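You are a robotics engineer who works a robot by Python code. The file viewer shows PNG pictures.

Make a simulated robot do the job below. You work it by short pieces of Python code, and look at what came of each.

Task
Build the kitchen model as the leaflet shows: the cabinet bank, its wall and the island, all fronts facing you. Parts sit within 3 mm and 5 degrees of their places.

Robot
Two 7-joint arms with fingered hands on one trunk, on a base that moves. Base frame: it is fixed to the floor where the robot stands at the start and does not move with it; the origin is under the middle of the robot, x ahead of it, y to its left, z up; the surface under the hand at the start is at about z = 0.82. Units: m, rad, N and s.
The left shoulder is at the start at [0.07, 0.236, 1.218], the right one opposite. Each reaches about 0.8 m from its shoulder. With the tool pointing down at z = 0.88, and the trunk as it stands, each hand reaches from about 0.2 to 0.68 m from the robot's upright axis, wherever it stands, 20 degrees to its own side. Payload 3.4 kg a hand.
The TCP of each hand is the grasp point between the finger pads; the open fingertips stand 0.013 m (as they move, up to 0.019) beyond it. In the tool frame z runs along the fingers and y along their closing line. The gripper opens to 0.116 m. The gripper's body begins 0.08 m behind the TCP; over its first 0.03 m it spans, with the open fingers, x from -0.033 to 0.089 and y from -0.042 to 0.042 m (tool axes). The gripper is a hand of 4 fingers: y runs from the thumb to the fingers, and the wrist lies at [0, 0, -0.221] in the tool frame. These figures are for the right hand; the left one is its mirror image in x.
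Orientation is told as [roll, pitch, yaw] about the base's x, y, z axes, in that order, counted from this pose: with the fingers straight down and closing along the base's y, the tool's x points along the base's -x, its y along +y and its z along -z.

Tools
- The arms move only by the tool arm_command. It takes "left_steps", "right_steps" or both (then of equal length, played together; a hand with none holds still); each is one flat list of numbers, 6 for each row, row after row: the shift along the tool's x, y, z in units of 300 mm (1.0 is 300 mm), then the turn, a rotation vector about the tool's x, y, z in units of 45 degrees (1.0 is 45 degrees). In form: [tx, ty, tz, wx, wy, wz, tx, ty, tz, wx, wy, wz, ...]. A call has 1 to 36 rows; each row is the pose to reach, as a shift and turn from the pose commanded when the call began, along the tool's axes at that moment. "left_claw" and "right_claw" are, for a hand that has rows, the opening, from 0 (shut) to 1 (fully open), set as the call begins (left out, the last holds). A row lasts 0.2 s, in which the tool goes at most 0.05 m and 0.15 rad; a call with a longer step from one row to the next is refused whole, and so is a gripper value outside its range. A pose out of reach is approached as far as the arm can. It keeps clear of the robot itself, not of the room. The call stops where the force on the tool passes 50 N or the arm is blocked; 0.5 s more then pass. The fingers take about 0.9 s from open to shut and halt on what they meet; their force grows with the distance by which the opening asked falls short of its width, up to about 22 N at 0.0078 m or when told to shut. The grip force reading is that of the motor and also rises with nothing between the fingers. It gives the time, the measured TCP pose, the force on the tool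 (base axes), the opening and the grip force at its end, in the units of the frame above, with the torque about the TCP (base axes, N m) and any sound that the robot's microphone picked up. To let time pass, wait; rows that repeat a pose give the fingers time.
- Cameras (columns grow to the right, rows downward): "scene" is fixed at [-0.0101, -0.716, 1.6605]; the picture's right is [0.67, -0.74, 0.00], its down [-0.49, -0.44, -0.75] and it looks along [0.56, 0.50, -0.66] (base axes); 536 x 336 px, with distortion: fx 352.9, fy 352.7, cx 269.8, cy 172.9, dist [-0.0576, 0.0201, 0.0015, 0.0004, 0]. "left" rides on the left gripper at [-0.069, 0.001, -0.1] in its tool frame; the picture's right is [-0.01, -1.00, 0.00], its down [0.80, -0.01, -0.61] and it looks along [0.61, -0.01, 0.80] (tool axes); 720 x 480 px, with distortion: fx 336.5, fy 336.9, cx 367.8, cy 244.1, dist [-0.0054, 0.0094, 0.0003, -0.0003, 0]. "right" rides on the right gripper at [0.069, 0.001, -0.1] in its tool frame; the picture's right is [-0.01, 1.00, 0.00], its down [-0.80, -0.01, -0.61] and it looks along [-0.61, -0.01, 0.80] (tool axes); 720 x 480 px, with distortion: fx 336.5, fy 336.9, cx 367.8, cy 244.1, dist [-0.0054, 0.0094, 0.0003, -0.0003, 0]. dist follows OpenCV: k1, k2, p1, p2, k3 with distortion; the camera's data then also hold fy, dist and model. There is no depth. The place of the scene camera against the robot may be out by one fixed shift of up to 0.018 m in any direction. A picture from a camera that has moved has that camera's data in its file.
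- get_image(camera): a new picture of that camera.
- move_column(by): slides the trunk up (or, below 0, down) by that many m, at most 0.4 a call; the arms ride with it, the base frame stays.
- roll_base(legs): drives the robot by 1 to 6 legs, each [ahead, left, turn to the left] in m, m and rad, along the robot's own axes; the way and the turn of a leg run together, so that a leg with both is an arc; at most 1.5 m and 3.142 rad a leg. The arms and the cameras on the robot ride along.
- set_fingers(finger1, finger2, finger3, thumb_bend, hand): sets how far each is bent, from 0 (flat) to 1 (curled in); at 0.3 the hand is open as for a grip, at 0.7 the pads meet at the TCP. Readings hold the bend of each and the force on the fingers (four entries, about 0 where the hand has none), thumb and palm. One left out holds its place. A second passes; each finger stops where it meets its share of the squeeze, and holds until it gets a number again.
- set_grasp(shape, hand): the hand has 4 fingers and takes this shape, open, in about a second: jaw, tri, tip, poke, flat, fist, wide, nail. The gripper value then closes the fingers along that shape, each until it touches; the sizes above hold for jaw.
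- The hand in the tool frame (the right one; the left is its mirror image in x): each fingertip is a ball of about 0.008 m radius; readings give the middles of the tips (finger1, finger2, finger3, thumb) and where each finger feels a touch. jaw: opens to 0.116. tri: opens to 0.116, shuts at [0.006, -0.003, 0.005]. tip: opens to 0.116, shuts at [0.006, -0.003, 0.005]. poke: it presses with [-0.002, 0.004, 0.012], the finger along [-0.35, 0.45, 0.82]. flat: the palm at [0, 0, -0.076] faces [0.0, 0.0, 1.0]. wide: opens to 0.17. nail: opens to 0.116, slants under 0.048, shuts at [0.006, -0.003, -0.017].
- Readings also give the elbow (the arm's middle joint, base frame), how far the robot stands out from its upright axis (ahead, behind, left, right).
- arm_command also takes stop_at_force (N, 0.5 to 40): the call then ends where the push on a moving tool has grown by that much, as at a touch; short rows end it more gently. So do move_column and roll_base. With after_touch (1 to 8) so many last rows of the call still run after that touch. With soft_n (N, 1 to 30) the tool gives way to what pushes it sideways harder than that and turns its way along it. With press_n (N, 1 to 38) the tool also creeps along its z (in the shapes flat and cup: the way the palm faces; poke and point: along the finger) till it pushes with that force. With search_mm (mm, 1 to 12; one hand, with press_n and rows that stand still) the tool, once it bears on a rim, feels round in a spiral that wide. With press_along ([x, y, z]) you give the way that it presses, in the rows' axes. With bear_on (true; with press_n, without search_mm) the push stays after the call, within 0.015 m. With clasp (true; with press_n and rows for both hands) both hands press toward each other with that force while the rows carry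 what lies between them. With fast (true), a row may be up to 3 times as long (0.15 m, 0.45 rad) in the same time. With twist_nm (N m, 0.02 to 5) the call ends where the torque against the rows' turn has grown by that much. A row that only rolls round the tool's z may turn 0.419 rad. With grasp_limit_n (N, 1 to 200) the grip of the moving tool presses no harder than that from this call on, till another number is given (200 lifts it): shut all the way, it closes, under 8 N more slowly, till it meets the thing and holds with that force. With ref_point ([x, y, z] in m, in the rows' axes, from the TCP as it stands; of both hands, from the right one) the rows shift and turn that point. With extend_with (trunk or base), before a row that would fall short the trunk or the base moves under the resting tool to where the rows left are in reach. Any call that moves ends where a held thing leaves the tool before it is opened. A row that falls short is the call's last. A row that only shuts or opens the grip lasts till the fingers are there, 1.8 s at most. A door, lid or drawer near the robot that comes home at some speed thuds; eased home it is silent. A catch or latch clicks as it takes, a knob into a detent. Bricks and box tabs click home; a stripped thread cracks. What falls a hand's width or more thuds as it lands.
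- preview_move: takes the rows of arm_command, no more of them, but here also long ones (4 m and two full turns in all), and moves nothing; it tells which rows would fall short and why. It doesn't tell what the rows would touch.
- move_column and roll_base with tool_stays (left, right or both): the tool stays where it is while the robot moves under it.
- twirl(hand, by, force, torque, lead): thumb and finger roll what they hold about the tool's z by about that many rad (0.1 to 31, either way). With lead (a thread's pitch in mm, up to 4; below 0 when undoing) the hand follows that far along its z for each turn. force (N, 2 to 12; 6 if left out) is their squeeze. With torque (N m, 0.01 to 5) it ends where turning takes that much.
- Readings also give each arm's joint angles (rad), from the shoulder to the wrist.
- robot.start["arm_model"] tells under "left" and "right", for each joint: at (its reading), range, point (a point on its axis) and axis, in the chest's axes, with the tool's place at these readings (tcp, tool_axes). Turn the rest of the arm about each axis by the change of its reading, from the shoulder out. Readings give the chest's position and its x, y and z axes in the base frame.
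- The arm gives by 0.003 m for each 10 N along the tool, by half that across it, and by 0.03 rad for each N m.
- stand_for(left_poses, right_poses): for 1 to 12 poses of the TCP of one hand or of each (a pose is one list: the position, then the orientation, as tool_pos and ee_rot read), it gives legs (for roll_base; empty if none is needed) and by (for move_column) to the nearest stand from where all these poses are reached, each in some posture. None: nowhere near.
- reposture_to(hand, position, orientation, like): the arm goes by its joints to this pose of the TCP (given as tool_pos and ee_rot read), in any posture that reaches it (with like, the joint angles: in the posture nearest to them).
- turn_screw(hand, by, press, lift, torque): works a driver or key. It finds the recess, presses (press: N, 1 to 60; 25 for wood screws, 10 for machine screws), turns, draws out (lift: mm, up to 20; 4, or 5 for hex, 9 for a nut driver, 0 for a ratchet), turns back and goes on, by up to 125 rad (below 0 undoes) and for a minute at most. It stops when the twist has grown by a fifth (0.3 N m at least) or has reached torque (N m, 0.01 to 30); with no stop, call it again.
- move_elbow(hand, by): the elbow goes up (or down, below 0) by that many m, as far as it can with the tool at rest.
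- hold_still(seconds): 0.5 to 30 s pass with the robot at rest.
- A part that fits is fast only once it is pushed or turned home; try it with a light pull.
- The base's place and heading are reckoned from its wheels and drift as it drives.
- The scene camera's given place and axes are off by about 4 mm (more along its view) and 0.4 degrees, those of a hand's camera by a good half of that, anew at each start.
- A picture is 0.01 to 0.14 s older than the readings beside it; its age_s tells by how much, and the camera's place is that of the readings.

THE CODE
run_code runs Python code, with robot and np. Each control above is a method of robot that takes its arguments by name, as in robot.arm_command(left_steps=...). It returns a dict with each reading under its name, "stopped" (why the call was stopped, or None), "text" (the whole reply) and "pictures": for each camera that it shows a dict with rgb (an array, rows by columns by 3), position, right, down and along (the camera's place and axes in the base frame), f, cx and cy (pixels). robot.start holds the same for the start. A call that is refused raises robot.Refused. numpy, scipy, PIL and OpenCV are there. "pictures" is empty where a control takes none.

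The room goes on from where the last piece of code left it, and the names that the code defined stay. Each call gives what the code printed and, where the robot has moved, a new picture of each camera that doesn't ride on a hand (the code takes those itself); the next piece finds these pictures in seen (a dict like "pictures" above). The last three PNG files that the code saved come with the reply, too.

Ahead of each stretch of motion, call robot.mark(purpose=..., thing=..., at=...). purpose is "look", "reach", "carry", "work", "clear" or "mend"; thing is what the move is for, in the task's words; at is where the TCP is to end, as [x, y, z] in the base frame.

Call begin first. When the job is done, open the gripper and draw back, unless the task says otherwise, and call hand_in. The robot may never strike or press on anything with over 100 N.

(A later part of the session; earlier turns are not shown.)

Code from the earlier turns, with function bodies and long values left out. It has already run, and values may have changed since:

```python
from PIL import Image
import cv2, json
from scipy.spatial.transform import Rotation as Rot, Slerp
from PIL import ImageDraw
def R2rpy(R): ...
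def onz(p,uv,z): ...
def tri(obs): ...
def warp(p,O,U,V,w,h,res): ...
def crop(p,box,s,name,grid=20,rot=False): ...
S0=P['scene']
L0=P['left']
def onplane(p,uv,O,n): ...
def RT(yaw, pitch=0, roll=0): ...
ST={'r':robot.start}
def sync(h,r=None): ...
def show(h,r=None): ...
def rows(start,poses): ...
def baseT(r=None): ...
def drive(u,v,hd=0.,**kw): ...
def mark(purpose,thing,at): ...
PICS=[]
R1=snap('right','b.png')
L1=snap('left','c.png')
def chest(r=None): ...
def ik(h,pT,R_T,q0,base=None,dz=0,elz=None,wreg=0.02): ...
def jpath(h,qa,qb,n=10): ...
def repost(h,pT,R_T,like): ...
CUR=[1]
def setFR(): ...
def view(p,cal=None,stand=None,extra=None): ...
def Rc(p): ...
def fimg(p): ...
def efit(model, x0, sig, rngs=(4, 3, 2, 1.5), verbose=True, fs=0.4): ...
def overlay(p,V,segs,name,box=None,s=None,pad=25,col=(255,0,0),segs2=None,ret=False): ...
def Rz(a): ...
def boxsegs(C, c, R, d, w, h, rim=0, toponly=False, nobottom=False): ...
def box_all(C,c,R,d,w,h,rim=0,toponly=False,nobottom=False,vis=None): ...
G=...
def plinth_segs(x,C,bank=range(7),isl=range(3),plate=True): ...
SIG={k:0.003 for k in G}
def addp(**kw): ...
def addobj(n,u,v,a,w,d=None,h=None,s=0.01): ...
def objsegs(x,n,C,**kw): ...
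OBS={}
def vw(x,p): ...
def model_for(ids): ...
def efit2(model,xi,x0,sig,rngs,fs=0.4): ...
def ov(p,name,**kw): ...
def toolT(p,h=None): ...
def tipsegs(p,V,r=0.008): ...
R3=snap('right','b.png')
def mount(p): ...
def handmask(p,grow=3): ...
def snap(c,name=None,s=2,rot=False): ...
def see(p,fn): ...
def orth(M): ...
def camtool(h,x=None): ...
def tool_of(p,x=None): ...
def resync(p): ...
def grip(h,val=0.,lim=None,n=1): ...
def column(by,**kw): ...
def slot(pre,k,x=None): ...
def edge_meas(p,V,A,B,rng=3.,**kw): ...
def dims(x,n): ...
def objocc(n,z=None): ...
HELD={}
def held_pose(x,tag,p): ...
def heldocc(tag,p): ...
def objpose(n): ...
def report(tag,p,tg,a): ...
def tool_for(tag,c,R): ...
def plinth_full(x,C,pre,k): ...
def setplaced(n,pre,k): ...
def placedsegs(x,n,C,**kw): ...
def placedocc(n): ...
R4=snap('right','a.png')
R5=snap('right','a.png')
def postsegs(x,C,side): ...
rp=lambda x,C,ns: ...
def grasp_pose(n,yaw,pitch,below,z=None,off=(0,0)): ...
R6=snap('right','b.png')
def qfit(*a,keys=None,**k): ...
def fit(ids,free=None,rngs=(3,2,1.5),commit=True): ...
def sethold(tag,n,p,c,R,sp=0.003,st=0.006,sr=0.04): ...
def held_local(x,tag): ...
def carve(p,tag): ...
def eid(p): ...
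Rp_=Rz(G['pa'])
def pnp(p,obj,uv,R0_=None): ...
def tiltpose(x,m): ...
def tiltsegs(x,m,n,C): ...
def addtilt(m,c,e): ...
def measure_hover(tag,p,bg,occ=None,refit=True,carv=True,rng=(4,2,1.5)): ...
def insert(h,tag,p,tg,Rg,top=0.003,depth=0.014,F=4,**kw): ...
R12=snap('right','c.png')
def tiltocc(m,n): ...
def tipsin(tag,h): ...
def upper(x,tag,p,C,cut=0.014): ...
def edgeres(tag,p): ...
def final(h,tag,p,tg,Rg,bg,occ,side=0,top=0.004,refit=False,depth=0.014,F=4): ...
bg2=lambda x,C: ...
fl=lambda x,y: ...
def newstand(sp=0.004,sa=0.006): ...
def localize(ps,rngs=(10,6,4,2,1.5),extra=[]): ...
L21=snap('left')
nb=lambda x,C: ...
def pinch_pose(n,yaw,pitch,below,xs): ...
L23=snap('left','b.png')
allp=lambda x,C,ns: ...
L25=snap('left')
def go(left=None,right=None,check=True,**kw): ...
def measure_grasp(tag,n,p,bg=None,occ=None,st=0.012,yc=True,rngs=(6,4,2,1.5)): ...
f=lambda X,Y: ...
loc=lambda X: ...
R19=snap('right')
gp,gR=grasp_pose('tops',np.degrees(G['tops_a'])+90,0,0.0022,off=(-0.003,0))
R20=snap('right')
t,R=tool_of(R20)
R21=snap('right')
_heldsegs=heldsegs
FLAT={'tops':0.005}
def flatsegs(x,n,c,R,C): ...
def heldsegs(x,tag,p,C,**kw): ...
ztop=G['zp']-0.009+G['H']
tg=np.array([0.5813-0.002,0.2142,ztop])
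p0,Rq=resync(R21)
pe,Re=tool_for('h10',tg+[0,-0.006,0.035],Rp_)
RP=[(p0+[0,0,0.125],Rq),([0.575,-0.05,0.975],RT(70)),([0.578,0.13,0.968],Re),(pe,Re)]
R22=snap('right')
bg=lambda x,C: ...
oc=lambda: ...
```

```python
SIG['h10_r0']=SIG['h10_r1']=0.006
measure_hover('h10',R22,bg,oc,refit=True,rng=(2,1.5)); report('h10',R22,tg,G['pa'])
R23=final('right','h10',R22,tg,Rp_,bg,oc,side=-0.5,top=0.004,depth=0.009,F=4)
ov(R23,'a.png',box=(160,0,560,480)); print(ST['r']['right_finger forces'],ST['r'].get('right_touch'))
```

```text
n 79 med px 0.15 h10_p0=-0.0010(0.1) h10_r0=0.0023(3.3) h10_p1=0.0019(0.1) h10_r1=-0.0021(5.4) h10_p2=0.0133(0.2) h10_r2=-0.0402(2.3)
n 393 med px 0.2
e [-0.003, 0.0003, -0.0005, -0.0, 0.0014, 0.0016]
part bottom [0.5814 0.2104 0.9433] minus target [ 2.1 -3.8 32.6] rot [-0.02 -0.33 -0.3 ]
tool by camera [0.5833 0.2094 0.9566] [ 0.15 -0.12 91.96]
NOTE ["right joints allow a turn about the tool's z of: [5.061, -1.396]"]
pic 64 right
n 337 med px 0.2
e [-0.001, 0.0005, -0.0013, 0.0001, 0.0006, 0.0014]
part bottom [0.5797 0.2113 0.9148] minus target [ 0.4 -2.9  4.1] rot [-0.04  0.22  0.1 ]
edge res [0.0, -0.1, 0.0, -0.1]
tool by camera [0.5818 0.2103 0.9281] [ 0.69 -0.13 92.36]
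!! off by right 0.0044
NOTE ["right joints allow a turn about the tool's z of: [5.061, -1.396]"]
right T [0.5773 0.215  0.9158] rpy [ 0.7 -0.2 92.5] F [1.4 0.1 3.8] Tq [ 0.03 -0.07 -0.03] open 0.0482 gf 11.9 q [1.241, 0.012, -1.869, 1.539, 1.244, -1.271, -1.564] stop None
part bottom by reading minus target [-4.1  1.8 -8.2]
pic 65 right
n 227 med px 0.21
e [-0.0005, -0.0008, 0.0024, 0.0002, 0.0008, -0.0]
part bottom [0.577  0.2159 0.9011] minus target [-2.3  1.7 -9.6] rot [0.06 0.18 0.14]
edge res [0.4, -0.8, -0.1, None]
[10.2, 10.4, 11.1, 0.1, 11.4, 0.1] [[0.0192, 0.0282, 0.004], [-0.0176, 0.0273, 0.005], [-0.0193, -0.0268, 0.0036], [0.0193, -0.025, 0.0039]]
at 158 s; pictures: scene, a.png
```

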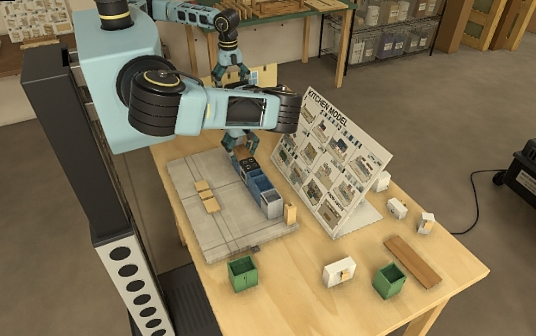

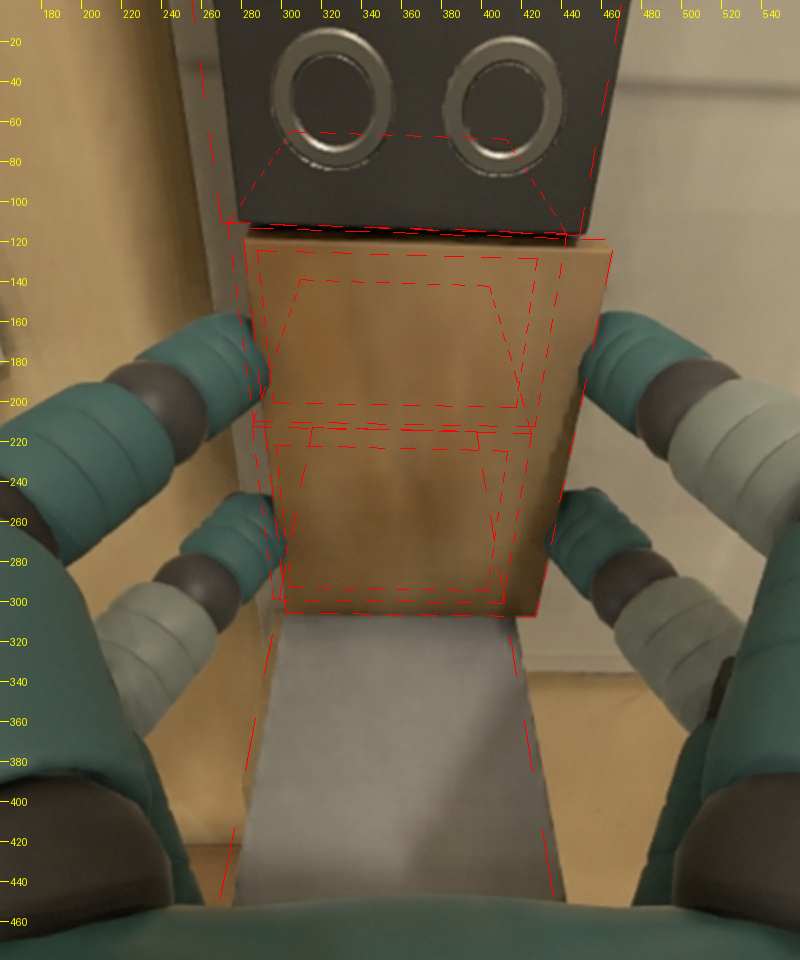

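```python
def refit_pic(p,init=None,rngs=(10,7,4,2,1.5),sp=0.002):
    for i in range(3): SIG[eid(p)+str(i)]=sp
    if init is not None:
        for i in range(6): G[eid(p)+str(i)]=init[i]
    qfit([p['id']],free=[eid(p)],rngs=rngs); print('e',[round(float(G[eid(p)+str(k)]),4) for k in range(6)])
refit_pic(R23,[-0.003,0,0,0,0,0],rngs=(5,3,2,1.5)); report('h10',R23,tg,G['pa'])
ov(R23,'a.png',box=(160,0,560,480))
for p in PICS:
    if p.get('stand')==3 and p['id'] in OBS and p['cam']!='scene':
        t,R=tool_of(p); t0,R0_=toolT(p); print(p['id'],p['cam'],t0.round(3),((t-t0)*1000).round(1),np.degrees(Rot.from_matrix(R@R0_.T).as_rotvec()).round(2))
```

```text
n 316 med px 0.37
e [-0.002, 0.0001, 0.0001, -0.0004, 0.0011, 0.001]
part bottom [0.5787 0.2153 0.9033] minus target [-0.6  1.1 -7.4] rot [0.04 0.13 0.18]
37 left [0.58  0.293 1.051] [ 2.1 -0.7 -1.1] [ 0.11 -0.05  0.04]
39 left [0.58  0.286 0.977] [ 1.1 -0.1 -1.3] [-0.05 -0.07 -0.01]
40 left [0.583 0.285 0.966] [ 0.1 -0.2 -2.1] [-0.03  0.03  0.1 ]
41 left [0.431 0.432 0.934] [ 1.5 -0.8 -1.7] [ 0.09 -0.01  0.07]
42 left [0.421 0.428 0.891] [ 1.5  0.3 -0. ] [ 0.13 -0.03  0.23]
43 left [0.58  0.064 0.989] [0.5 0.5 0.7] [-0.13 -0.11  0.05]
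44 left [0.584 0.08  0.923] [ 1.1  0.6 -0.3] [ 0.   -0.21  0.11]
45 left [0.584 0.08  0.909] [ 0.5  1.8 -1.2] [-0.24 -0.    0.08]
46 right [ 0.727 -0.305  0.962] [-0.1 -1.8  1. ] [-0.14 -0.11 -0.04]
47 left [0.746 0.45  0.88 ] [ 2.2 -1.1 -1.4] [ 0.08 -0.15  0.11]
48 right [ 0.754 -0.285  0.91 ] [-1.6 -2.   0.8] [-0.03 -0.06  0.04]
49 left [0.744 0.449 0.88 ] [ 1.5 -0.8 -0.3] [ 0.06 -0.04 -0.08]
50 right [ 0.753 -0.288  0.879] [-1.2  0.4  2.5] [-0.01 -0.03  0.01]
51 left [0.579 0.033 0.983] [ 1.5  0.6 -1.3] [-0.05  0.16  0.08]
52 right [ 0.603 -0.217  0.993] [-1.2 -1.8  2.1] [0.07 0.09 0.05]
53 left [0.582 0.045 0.91 ] [1.2 0.3 0.3] [-0.15 -0.06  0.06]
54 left [0.582 0.045 0.899] [ 1.2  0.1 -1.3] [-0.13 -0.05  0.09]
55 right [ 0.584 -0.021  0.983] [ 1.5 -0.2  1.9] [-0.    0.04  0.09]
57 right [ 0.58  -0.014  0.908] [ 1.9 -0.3  1.6] [-0.01  0.14  0.09]
58 right [ 0.582 -0.013  0.898] [ 1.6 -0.7  1.4] [ 0.1   0.02 -0.  ]
60 right [ 0.58  -0.2    0.883] [ 0.9 -1.8  1.1] [-0.05  0.2   0.06]
61 right [ 0.582 -0.2    0.833] [-0.2 -0.9  1.1] [ 0.05 -0.02 -0.17]
62 right [ 0.581 -0.198  0.833] [ 0.  -2.1  1.9] [ 0.12 -0.05 -0.11]
63 right [0.582 0.21  0.956] [ 1.6 -0.8  1. ] [ 0.12 -0.02 -0.01]
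64 right [0.58  0.212 0.928] [ 1.9 -1.2  0.3] [-0.04 -0.05 -0.18]
65 right [0.577 0.215 0.916] [ 3.4 -0.7  0.9] [ 0.03 -0.14 -0.11]
at 158 s; pictures: a.png
```

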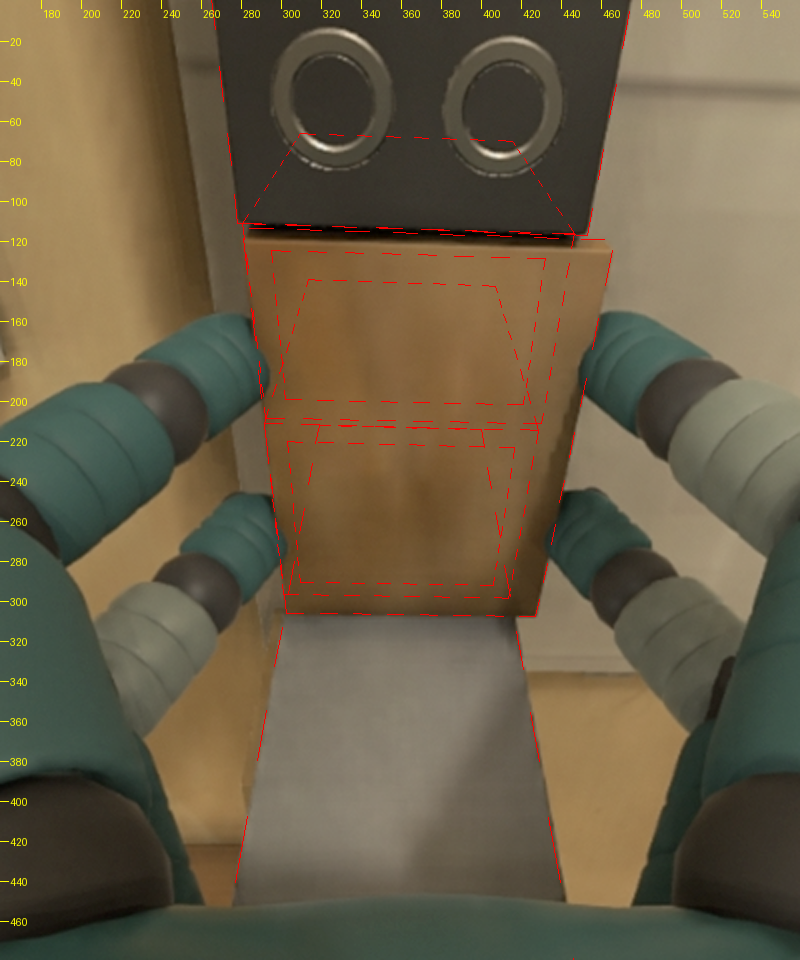

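```python
def floormap(ps,u0=-0.8,u1=1.8,v0=-2.2,v1=0.6,res=0.006):
    ims=[]
    for p in ps:
        V=vw(G,p) if 'id' in p else view(p)
        a=warp(V,[u1,v1,0],[0,-1,0],[-1,0,0],v1-v0,u1-u0,res); im=Image.fromarray(a); d=ImageDraw.Draw(im)
        P_=lambda u,v:((v1-v)/res,(u1-u)/res)
        d.line([P_(0.315,-0.47),P_(1.035,-0.47),P_(1.035,0.6),P_(0.315,0.6),P_(0.315,-0.47)],fill='cyan')
        for u in np.arange(-0.5,1.8,0.5):
            for v in np.arange(-2,0.6,0.5):
                x,y=P_(u,v); d.line([x-3,y,x+3,y],fill='red'); d.line([x,y-3,x,y+3],fill='red'); d.text((x+3,y+2),f'{u:.1f},{v:.1f}',fill='red')
        ims.append(np.array(im))
    while len(ims)%3: ims.append(ims[0]*0)
    return Image.fromarray(np.vstack([np.hstack(ims[i:i+3]) for i in range(0,len(ims),3)]))
floormap([S0,R12,R4,R5,R6,L25,L21,L23,L0]).save('a.png')
print(onz(vw(G,L25),[[442,367],[333,368]],0.0))
print(onz(vw(G,R12),[[272,335],[248,412]],0.0),onz(vw(G,R4),[[115,113],[0,170],[252,323]],0.0))
```

```text
[[ 1.3379 -3.1823  0.    ]
 [ 0.268  -3.186   0.    ]]
[[ 0.37   -1.6238  0.    ]
 [ 0.1421 -2.4013  0.    ]] [[ 0.4168 -1.1503  0.    ]
 [ 0.3835 -1.7038  0.    ]
 [ 1.5045 -1.4044  0.    ]]
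at 158 s; pictures: a.png
```

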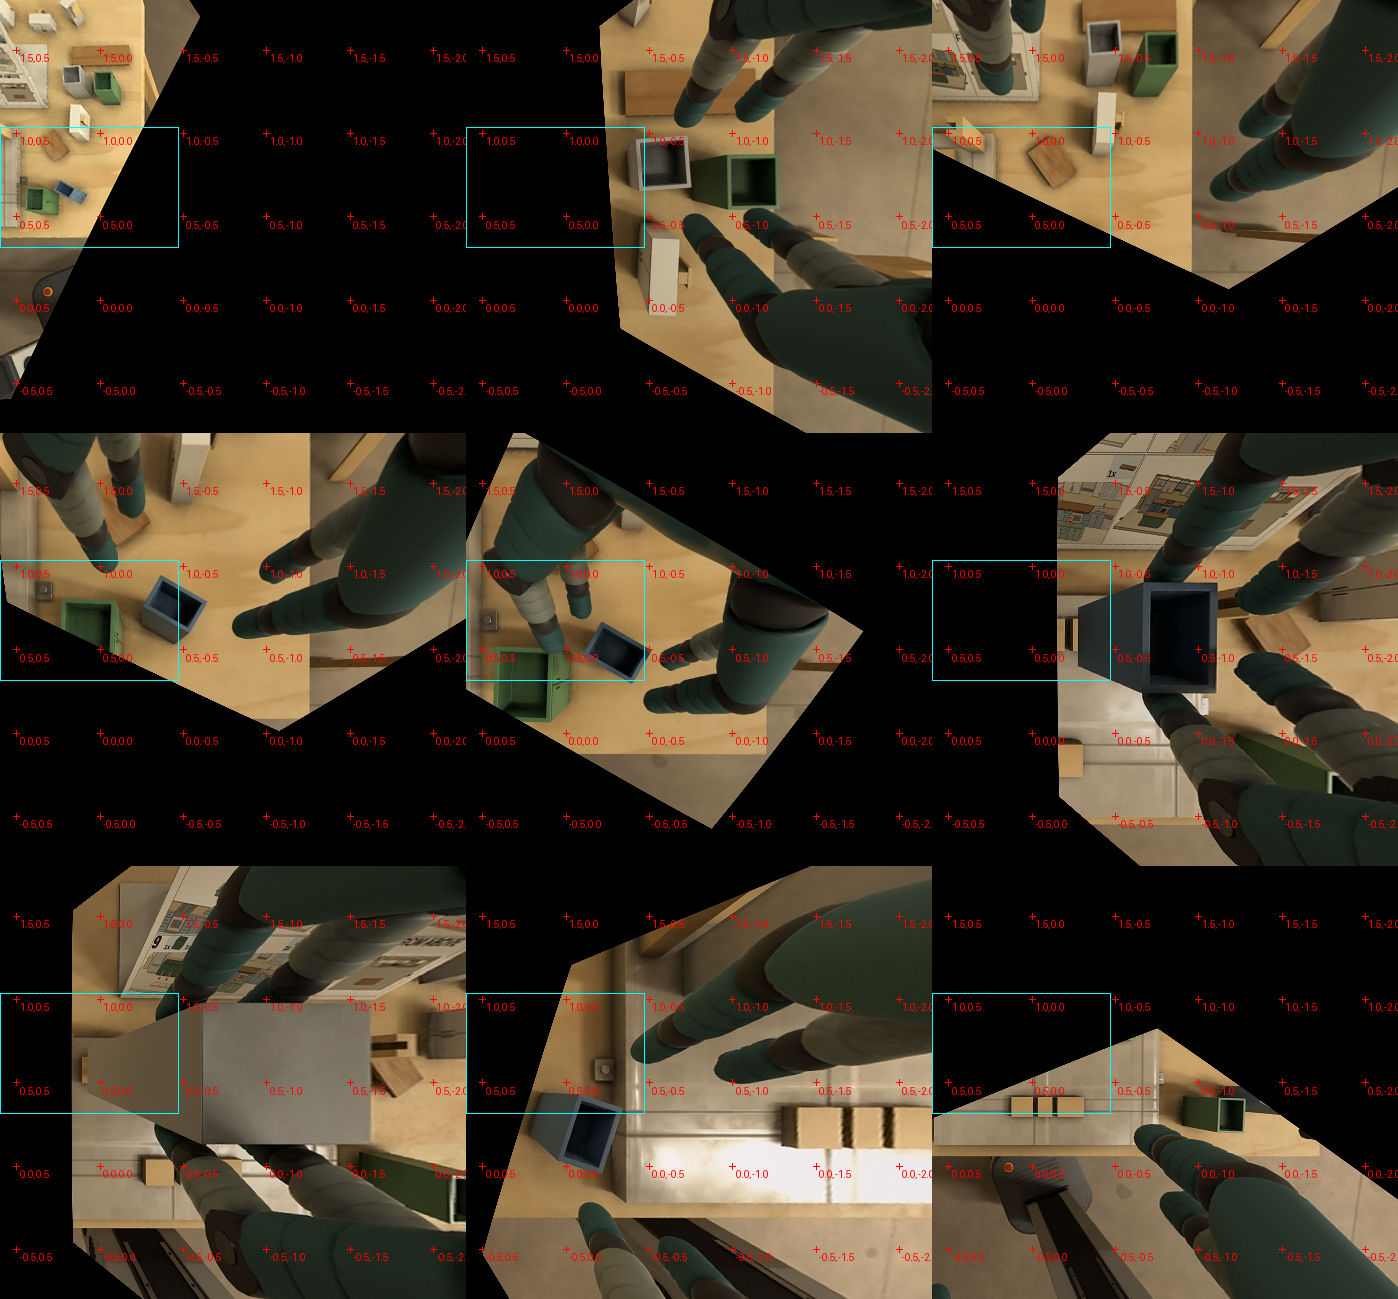

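```python
ims=[]
for p,box in ((R4,(0,90,160,210)),(R3,(0,90,160,210)),(R5,(0,140,160,260)),(R12,(190,300,350,420)),(L25,(250,320,410,440)),(R6,(0,320,160,440))):
    a=cv2.resize(p['rgb'][box[1]:box[3],box[0]:box[2]],None,fx=3,fy=3,interpolation=cv2.INTER_CUBIC); ims.append(np.clip(255*(a/255.)**0.7,0,255).astype(np.uint8))
Image.fromarray(np.vstack([np.hstack(ims[:3]),np.hstack(ims[3:])])).save('a.png')
print(tri([(vw(G,R4),(116,113)),(vw(G,R3),(94,124))]))
for p,uv in ((R4,[[93,116],[0,157],[0,175]]),(R5,[[90,163],[0,218],[0,236]]),(R6,[[66,360],[0,392],[0,410]])):
    print(onplane(vw(G,p),uv,[0,-1.2,0],np.array([0,1.,0])).round(2).tolist())
print(onplane(vw(G,L25),[[319,342],[329,342],[311,422],[328,422]],[0,-1.2,0],np.array([0,1.,0])).round(2).tolist())
crop(L0,(560,330,720,480),5,'b.png'); crop(L1,(420,280,720,480),4,'c.png')
```

```text
(array([ 0.4232, -1.0757,  0.0939]), [array([0.1, 0.1]), array([-0.1, -0.1])])
[[0.39, -1.2, 0.03], [0.39, -1.2, 0.38], [0.42, -1.2, 0.42]]
[[0.4, -1.2, 0.06], [0.4, -1.2, 0.38], [0.43, -1.2, 0.41]]
[[0.39, -1.2, 0.15], [0.38, -1.2, 0.31], [0.42, -1.2, 0.33]]
[[0.39, -1.2, 0.53], [0.43, -1.2, 0.53], [0.38, -1.2, 0.83], [0.44, -1.2, 0.83]]
at 158 s; pictures: a.png, b.png, c.png
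```

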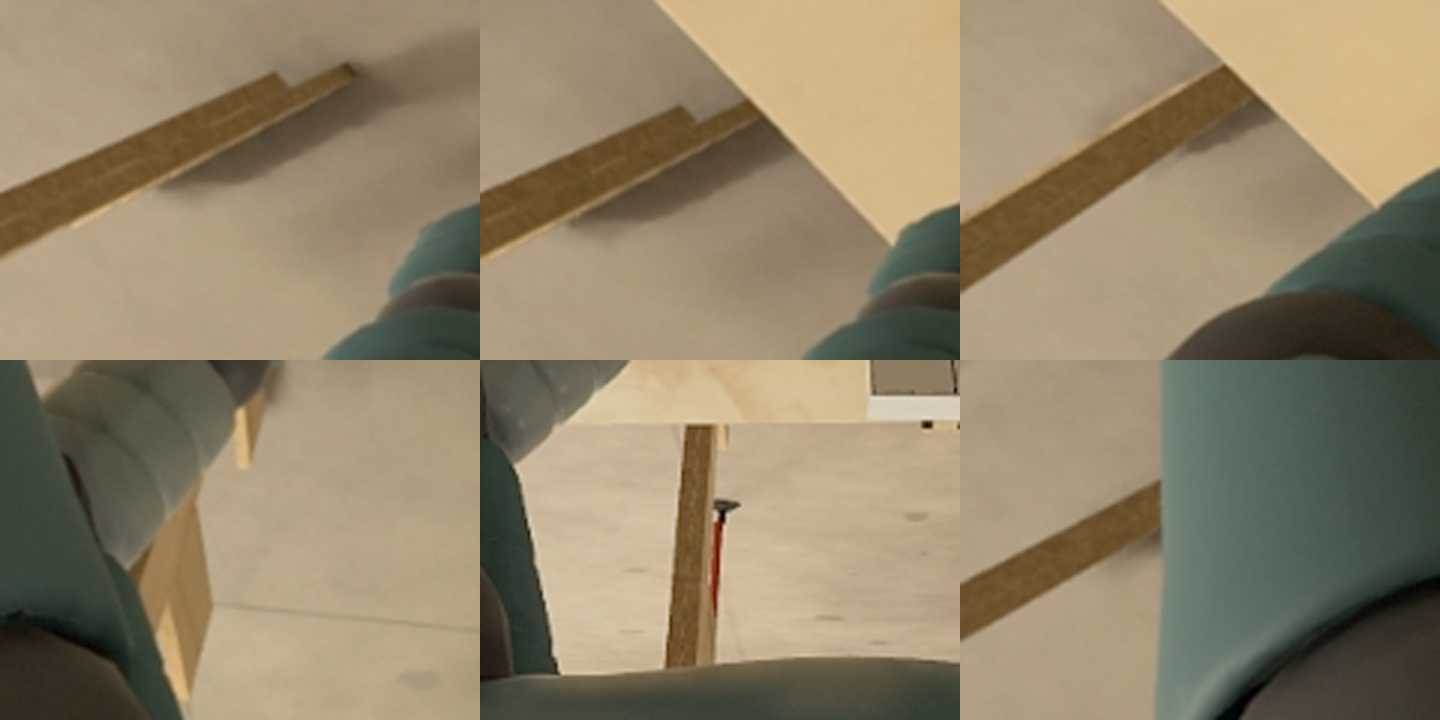

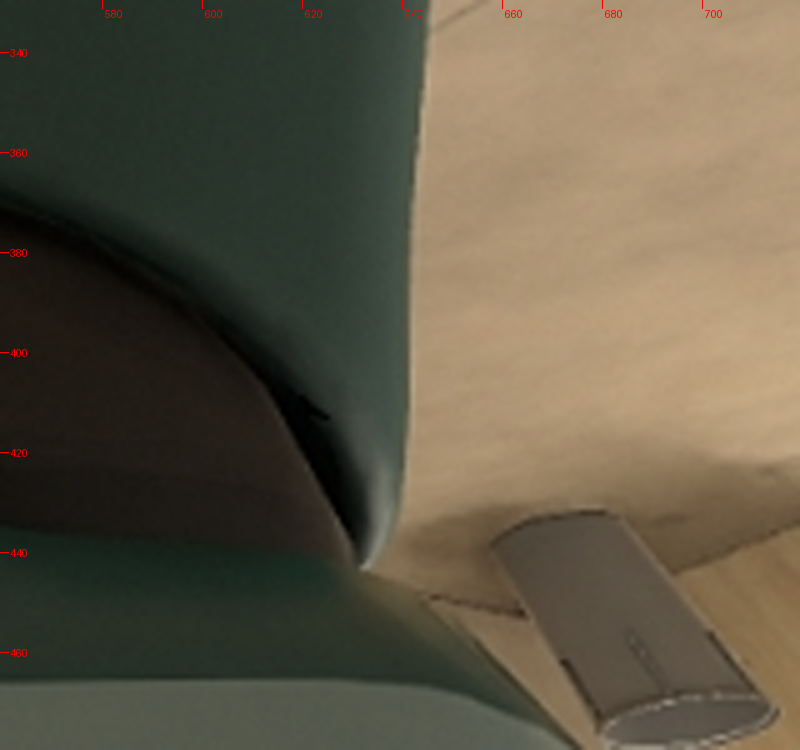

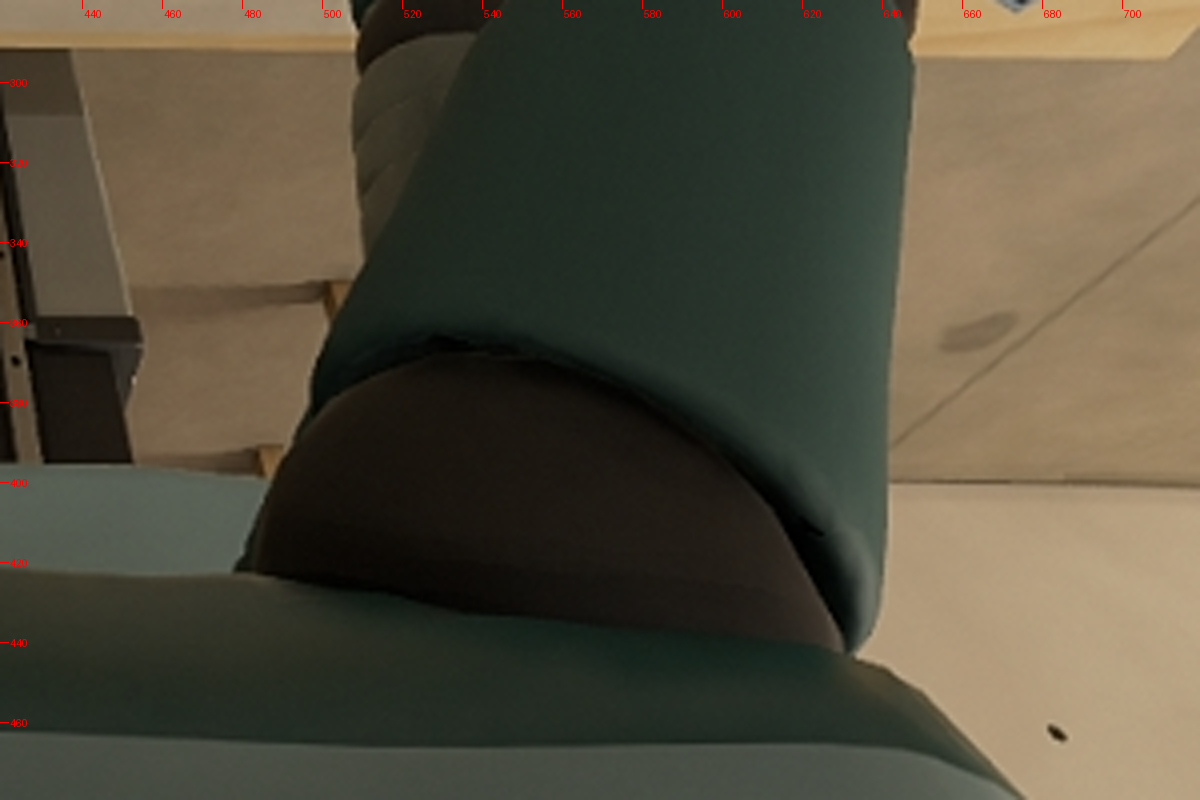

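```python
addobj('topsP',0.5793,0.2143,0,0.0788,d=0.0539,h=0.005); G['topsP_z']=ztop
print('table right edge',onz(vw(G,R12),[[5,267.5],[430,286],[530,290]],G['zt']).round(3))
print('front corner',onz(vw(G,R6),[[10,196]],G['zt']).round(3))
VS=view(S0); print('leg',onplane(VS,[[413,336],[428,336],[428,312],[446,300]],[0,-0.44,0],np.array([0,1.,0])).round(3))
p0,Rq=resync(R23)
mark('clear','short worktop',p0+[0,0,0.06])
grip('right',0.70)
b,a=baseT(); print(b,a)
mark('reach','long worktop',[0.9585,0.078,0.834])
go(right=[(p0+[0,-0.004,0.05],Rq),([0.60,0.08,1.03],RT(60)),([0.65,-0.15,1.04],RT(-8))],blend=0.025)
column(-0.11,tool_stays='both'); show('left'); show('right'); print(ST['r']['stands out'],ST['r']['left_elbow'],ST['r']['right_elbow'])
S6=snap('scene'); crop(S6,(200,110,310,230),8,'a.png')
```

```text
table right edge [[ 0.42  -0.462  0.821]
 [ 0.819 -0.462  0.821]
 [ 0.921 -0.462  0.821]]
front corner [[ 0.313 -0.458  0.821]]
leg [[ 0.877 -0.44   0.539]
 [ 0.991 -0.44   0.42 ]
 [ 0.875 -0.44   0.7  ]
 [ 0.941 -0.44   0.713]]
tool by camera [0.5808 0.2143 0.9167] [ 0.6  -0.2  92.44]
right T [0.5777 0.2151 0.9162] rpy [ 0.7 -0.2 92.5] F [-1.4 -1.  -0.2] Tq [-0.03  0.04  0.05] open 0.0802 gf 0.0 q [1.241, 0.012, -1.868, 1.539, 1.248, -1.272, -1.567] stop None
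tips [[0.019, 0.0487, 0.0057], [-0.0199, 0.0488, 0.0049], [-0.0197, -0.0486, 0.0056], [0.0189, -0.049, 0.0037]] ff [0.0, 0.1, 0.0, 0.0, 0.1, 0.0]
[0.2444 0.1357] -0.008804698974256064
NOTE ["right joints allow a turn about the tool's z of: [3.491, -2.269]"]
right T [ 0.6477 -0.1471  1.0389] rpy [ 0.1 -0.2 -8.1] F [0.3 0.1 0.3] Tq [ 0.    0.   -0.05] open 0.0803 gf 0.1 q [1.407, 1.248, -1.632, 2.068, 1.415, -1.403, -0.599] stop None
chest [0.2782, 0.0373, 1.2237] None
left T [0.6378 0.4204 1.0601] rpy [-0.3  0.3 90.3] F [-0.1  0.1 -0.1] Tq [-0.03 -0.    0.02] open 0.0792 gf 0.2 q [1.417, 1.278, -1.21, 2.131, -1.494, 1.77, 0.862] stop None
right T [ 0.6475 -0.1477  1.0385] rpy [ 0.1 -0.2 -8.1] F [-0.2  0.2  0.3] Tq [ 0.   -0.01 -0.01] open 0.0803 gf 0.0 q [1.651, 1.267, -1.534, 2.094, 1.644, -1.653, -0.602] stop None
[0.464, 0.263, 0.559, 0.554] [0.6207, 0.4308, 1.2155] [0.2615, -0.4827, 1.2319]
pic 66 scene
at 166 s; pictures: scene, a.png
```

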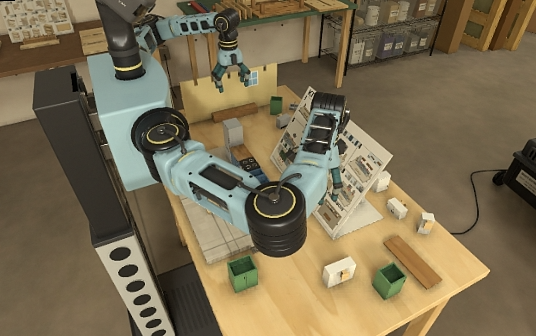

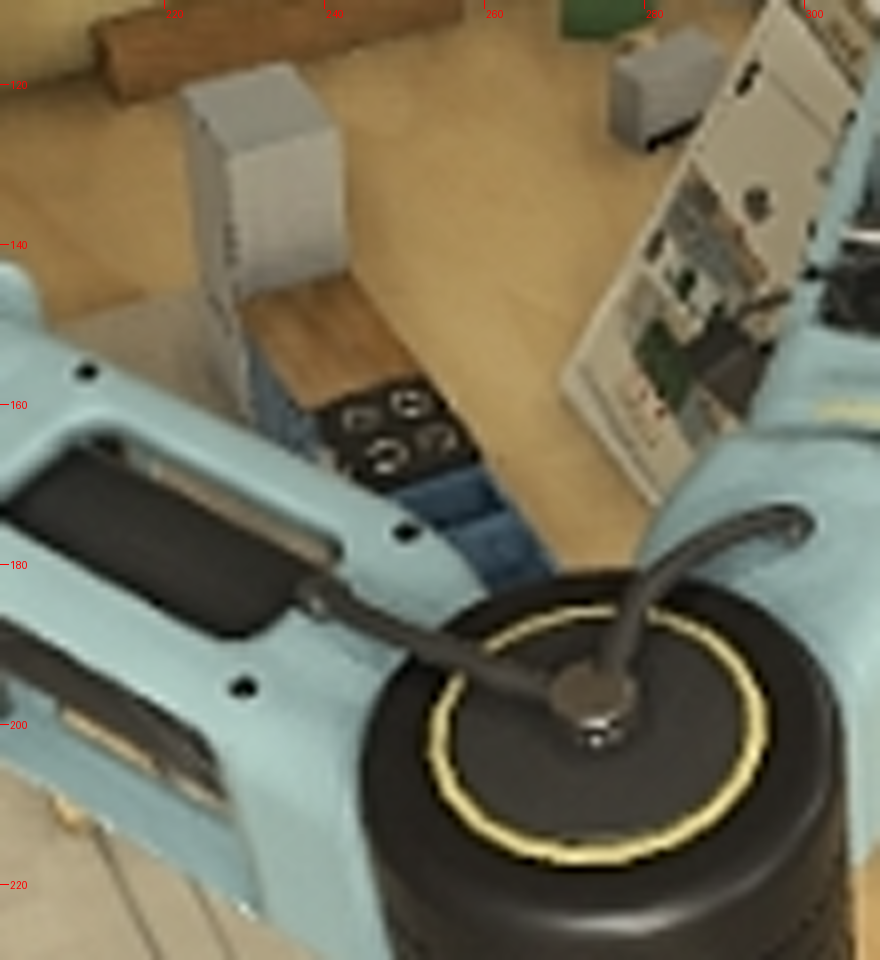

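```python
def legs_to(pts):
    (b,a)=baseT(); out=[]
    for u,v,hd in pts:
        d=np.array([u,v])-b; c,s=np.cos(a),np.sin(a); d=np.array([c*d[0]+s*d[1],-s*d[0]+c*d[1]]); t=np.radians(hd)-a
        if abs(t)>1e-3: d=np.linalg.solve(np.array([[np.sin(t),-(1-np.cos(t))],[1-np.cos(t),np.sin(t)]])/t,d)
        out.append([float(d[0]),float(d[1]),float(t)]); b=np.array([u,v]); a=np.radians(hd)
    return out
def route(pts,**kw):
    L=legs_to(pts); print(np.round(L,3).tolist())
    r=robot.roll_base(legs=L,**kw); ST['r']=r
    for h in ['left','right']: sync(h)
    b,a=baseT(); print('base',b,np.degrees(a).round(1),r['stopped']); return r
route([(0.03,-0.42,0),(0.36,-0.75,90),(0.68,-0.75,90)])
newstand(0.02,0.03)
R24=snap('right','a.png',rot=True); L31=snap('left','b.png')
```

```text
[[-0.212, -0.557, 0.009], [-0.0, -0.518, 1.571], [0.0, -0.32, 0.0]]
base [ 0.678  -0.7121] 91.3 None
pic 67 right
pic 68 left
at 175 s; pictures: scene, a.png, b.png
```

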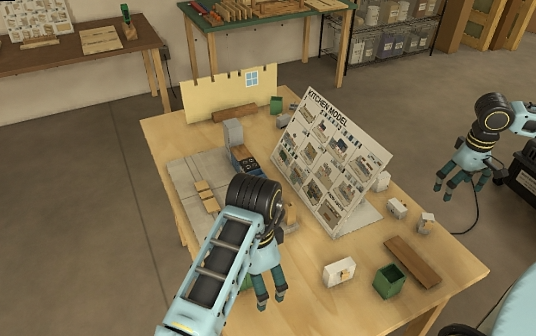

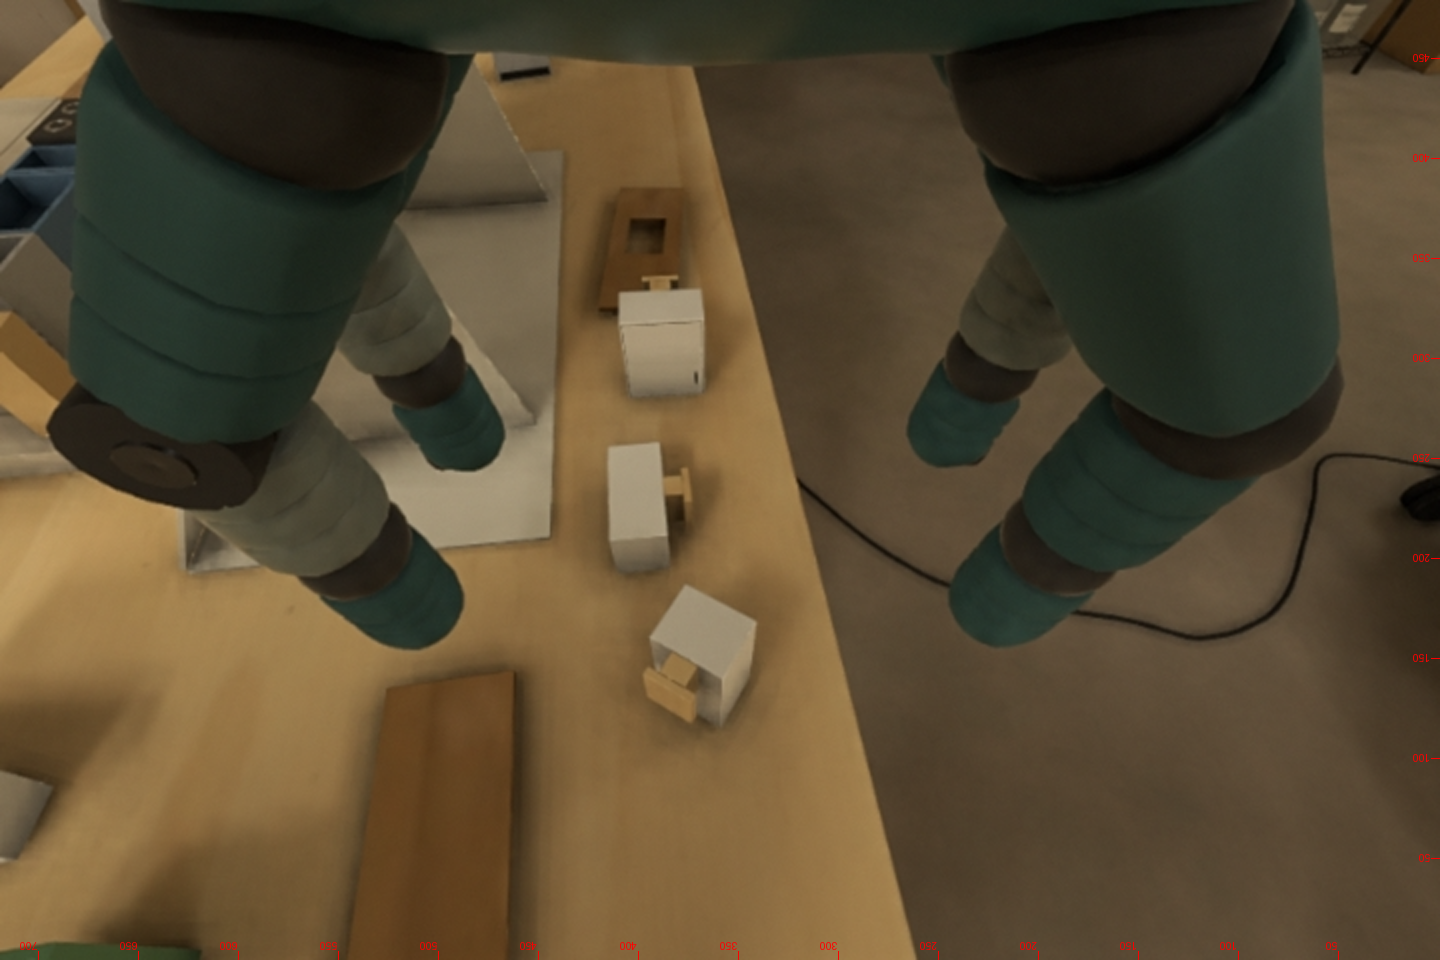

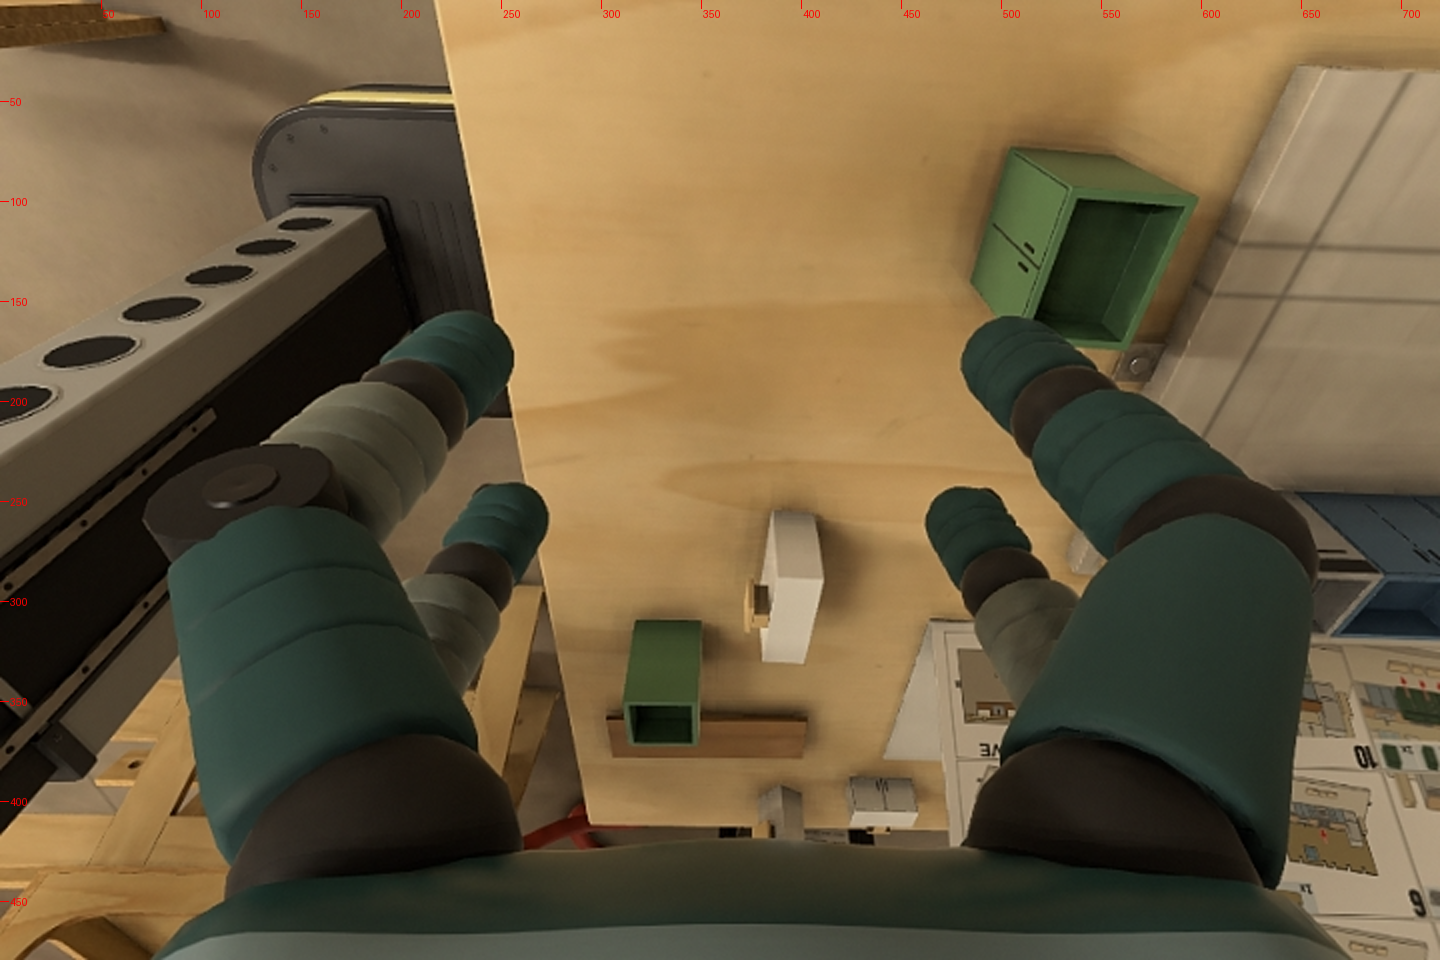

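```python
for p,n in((R24,'r.png'),(L31,'l.png')):
    crop(p,(0,0,720,480),2,n,grid=40)
Image.fromarray(seen['scene']['rgb']).resize((1072,672)).save('s.png') if 'scene' in seen else None
```

```text
at 175 s; pictures: r.png, l.png, s.png
```

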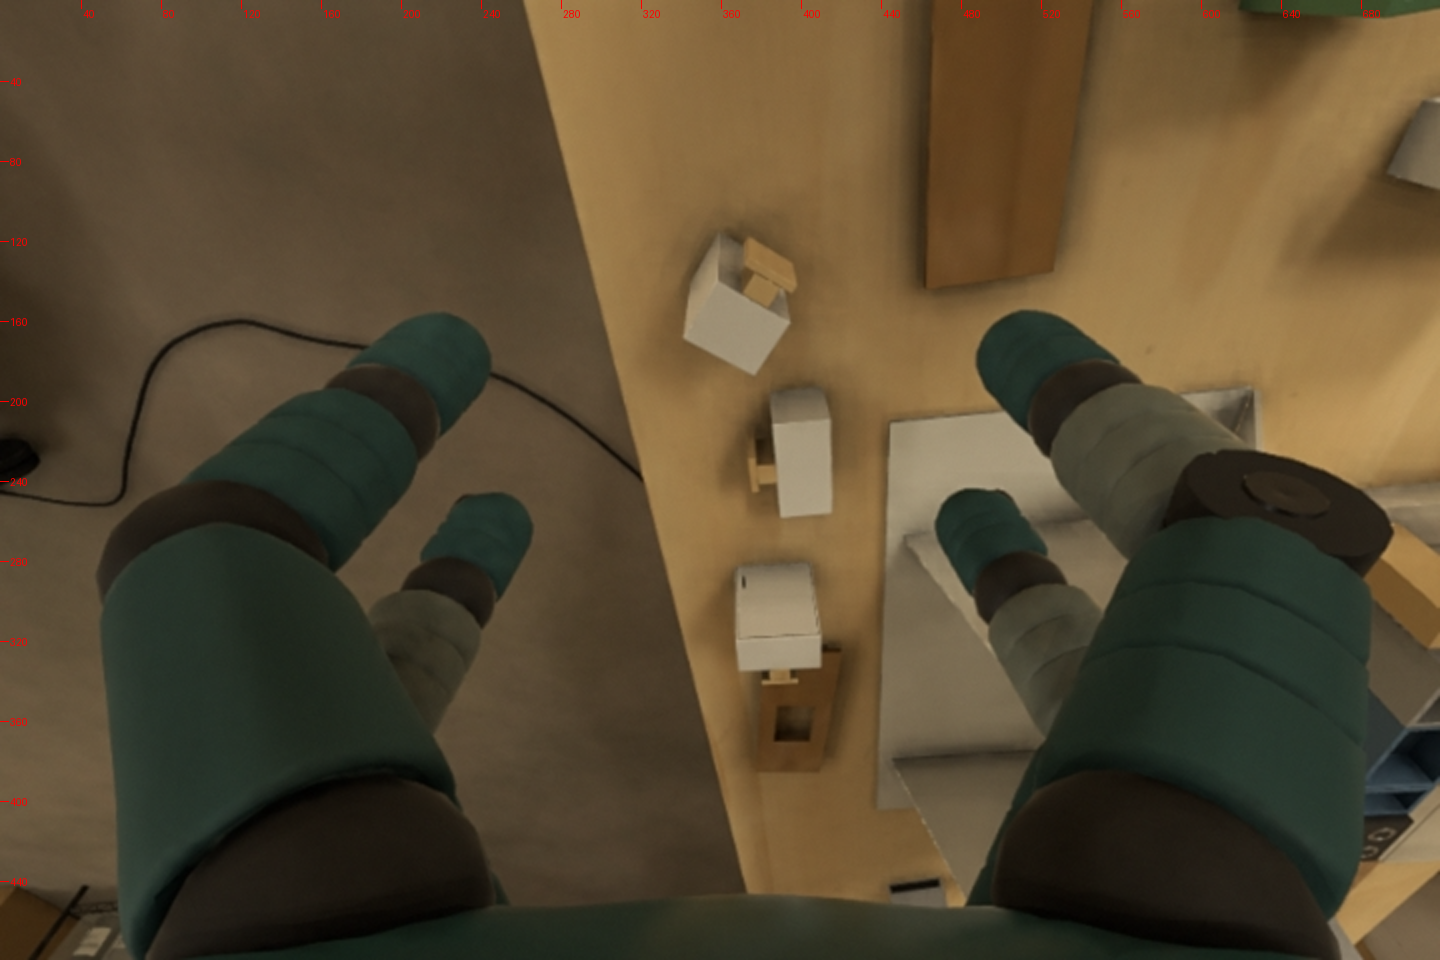

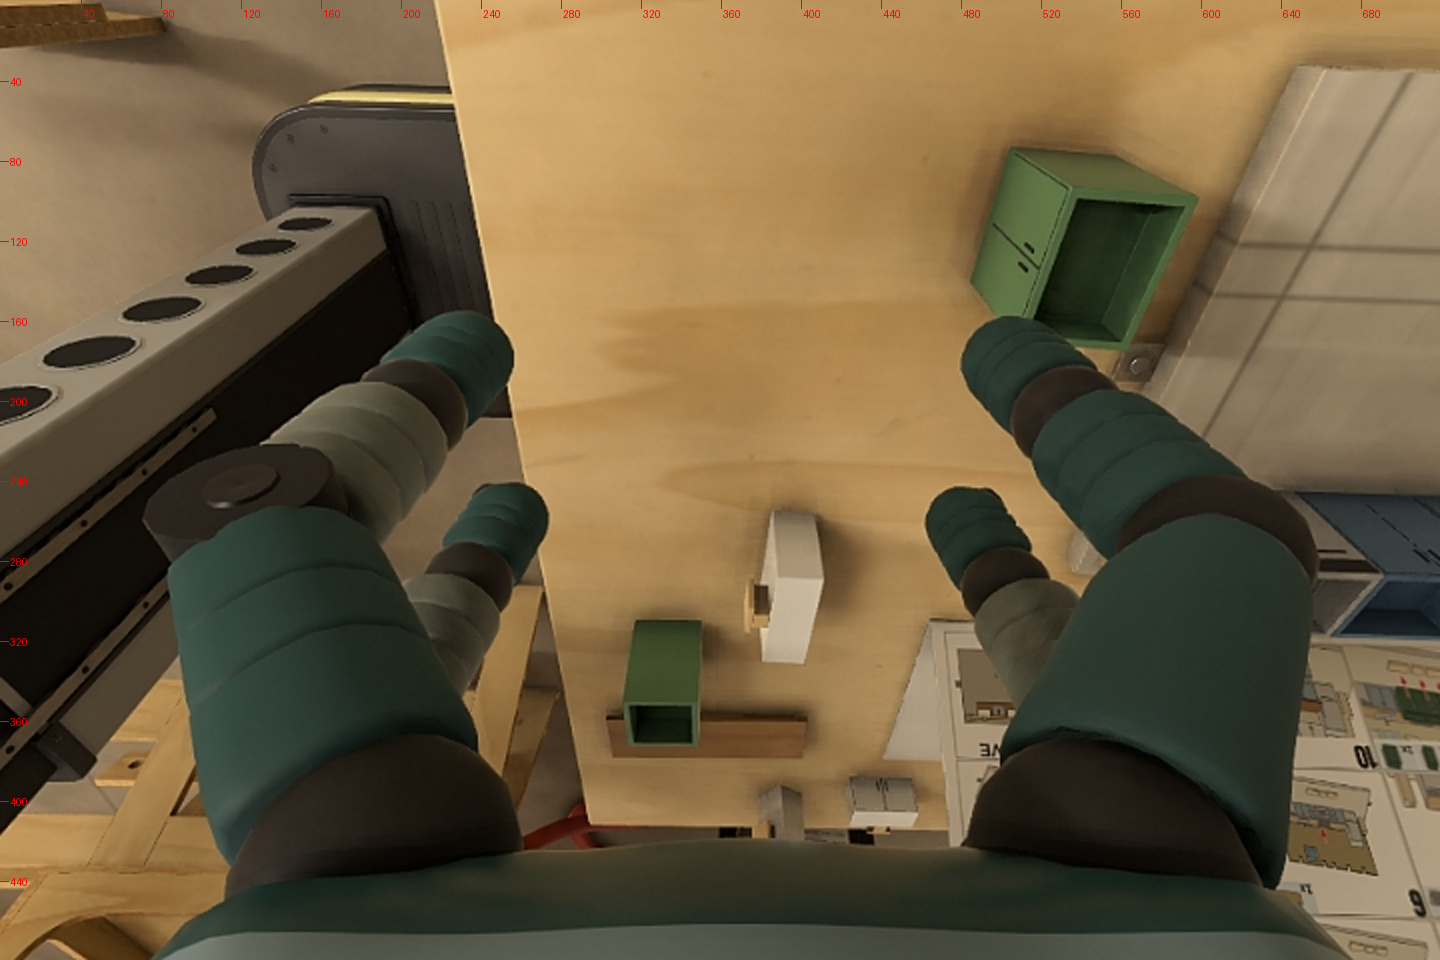

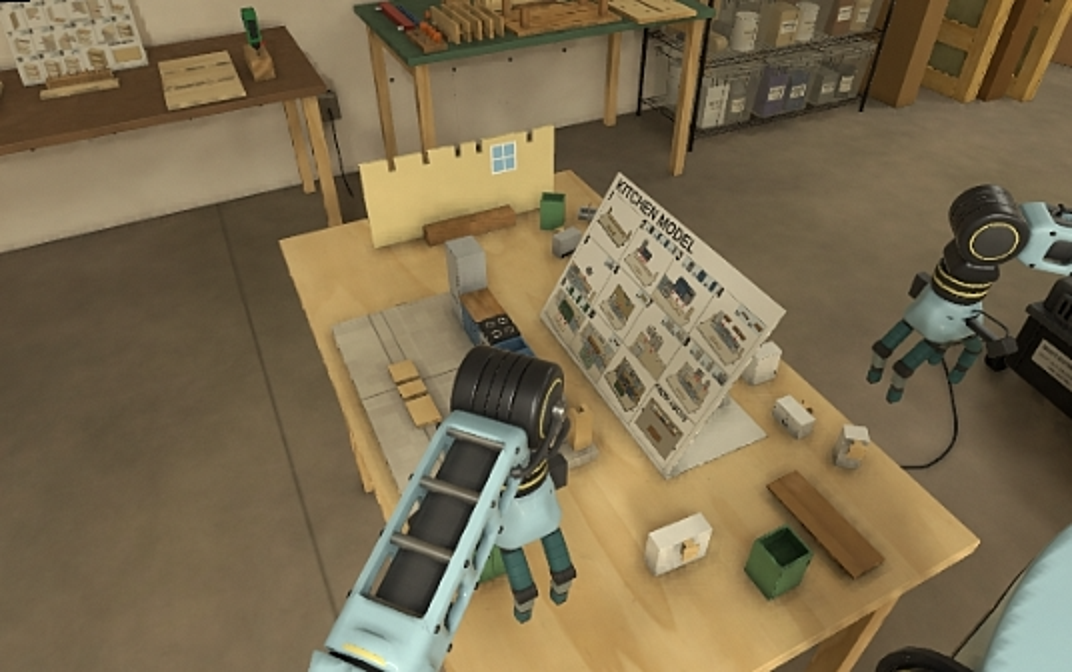

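```python
print(L31['stand'],R24['stand'],CUR)
see(L31,lambda x,C:rp(x,C,['green2','green1','wc1']))
L31['occ']=lambda:[objocc(n) for n in ['green2','green1','wc1']]
ov(L31,'a.png',box=(280,40,720,420))
```

```text
4 4 [4]
at 175 s; pictures: a.png
```

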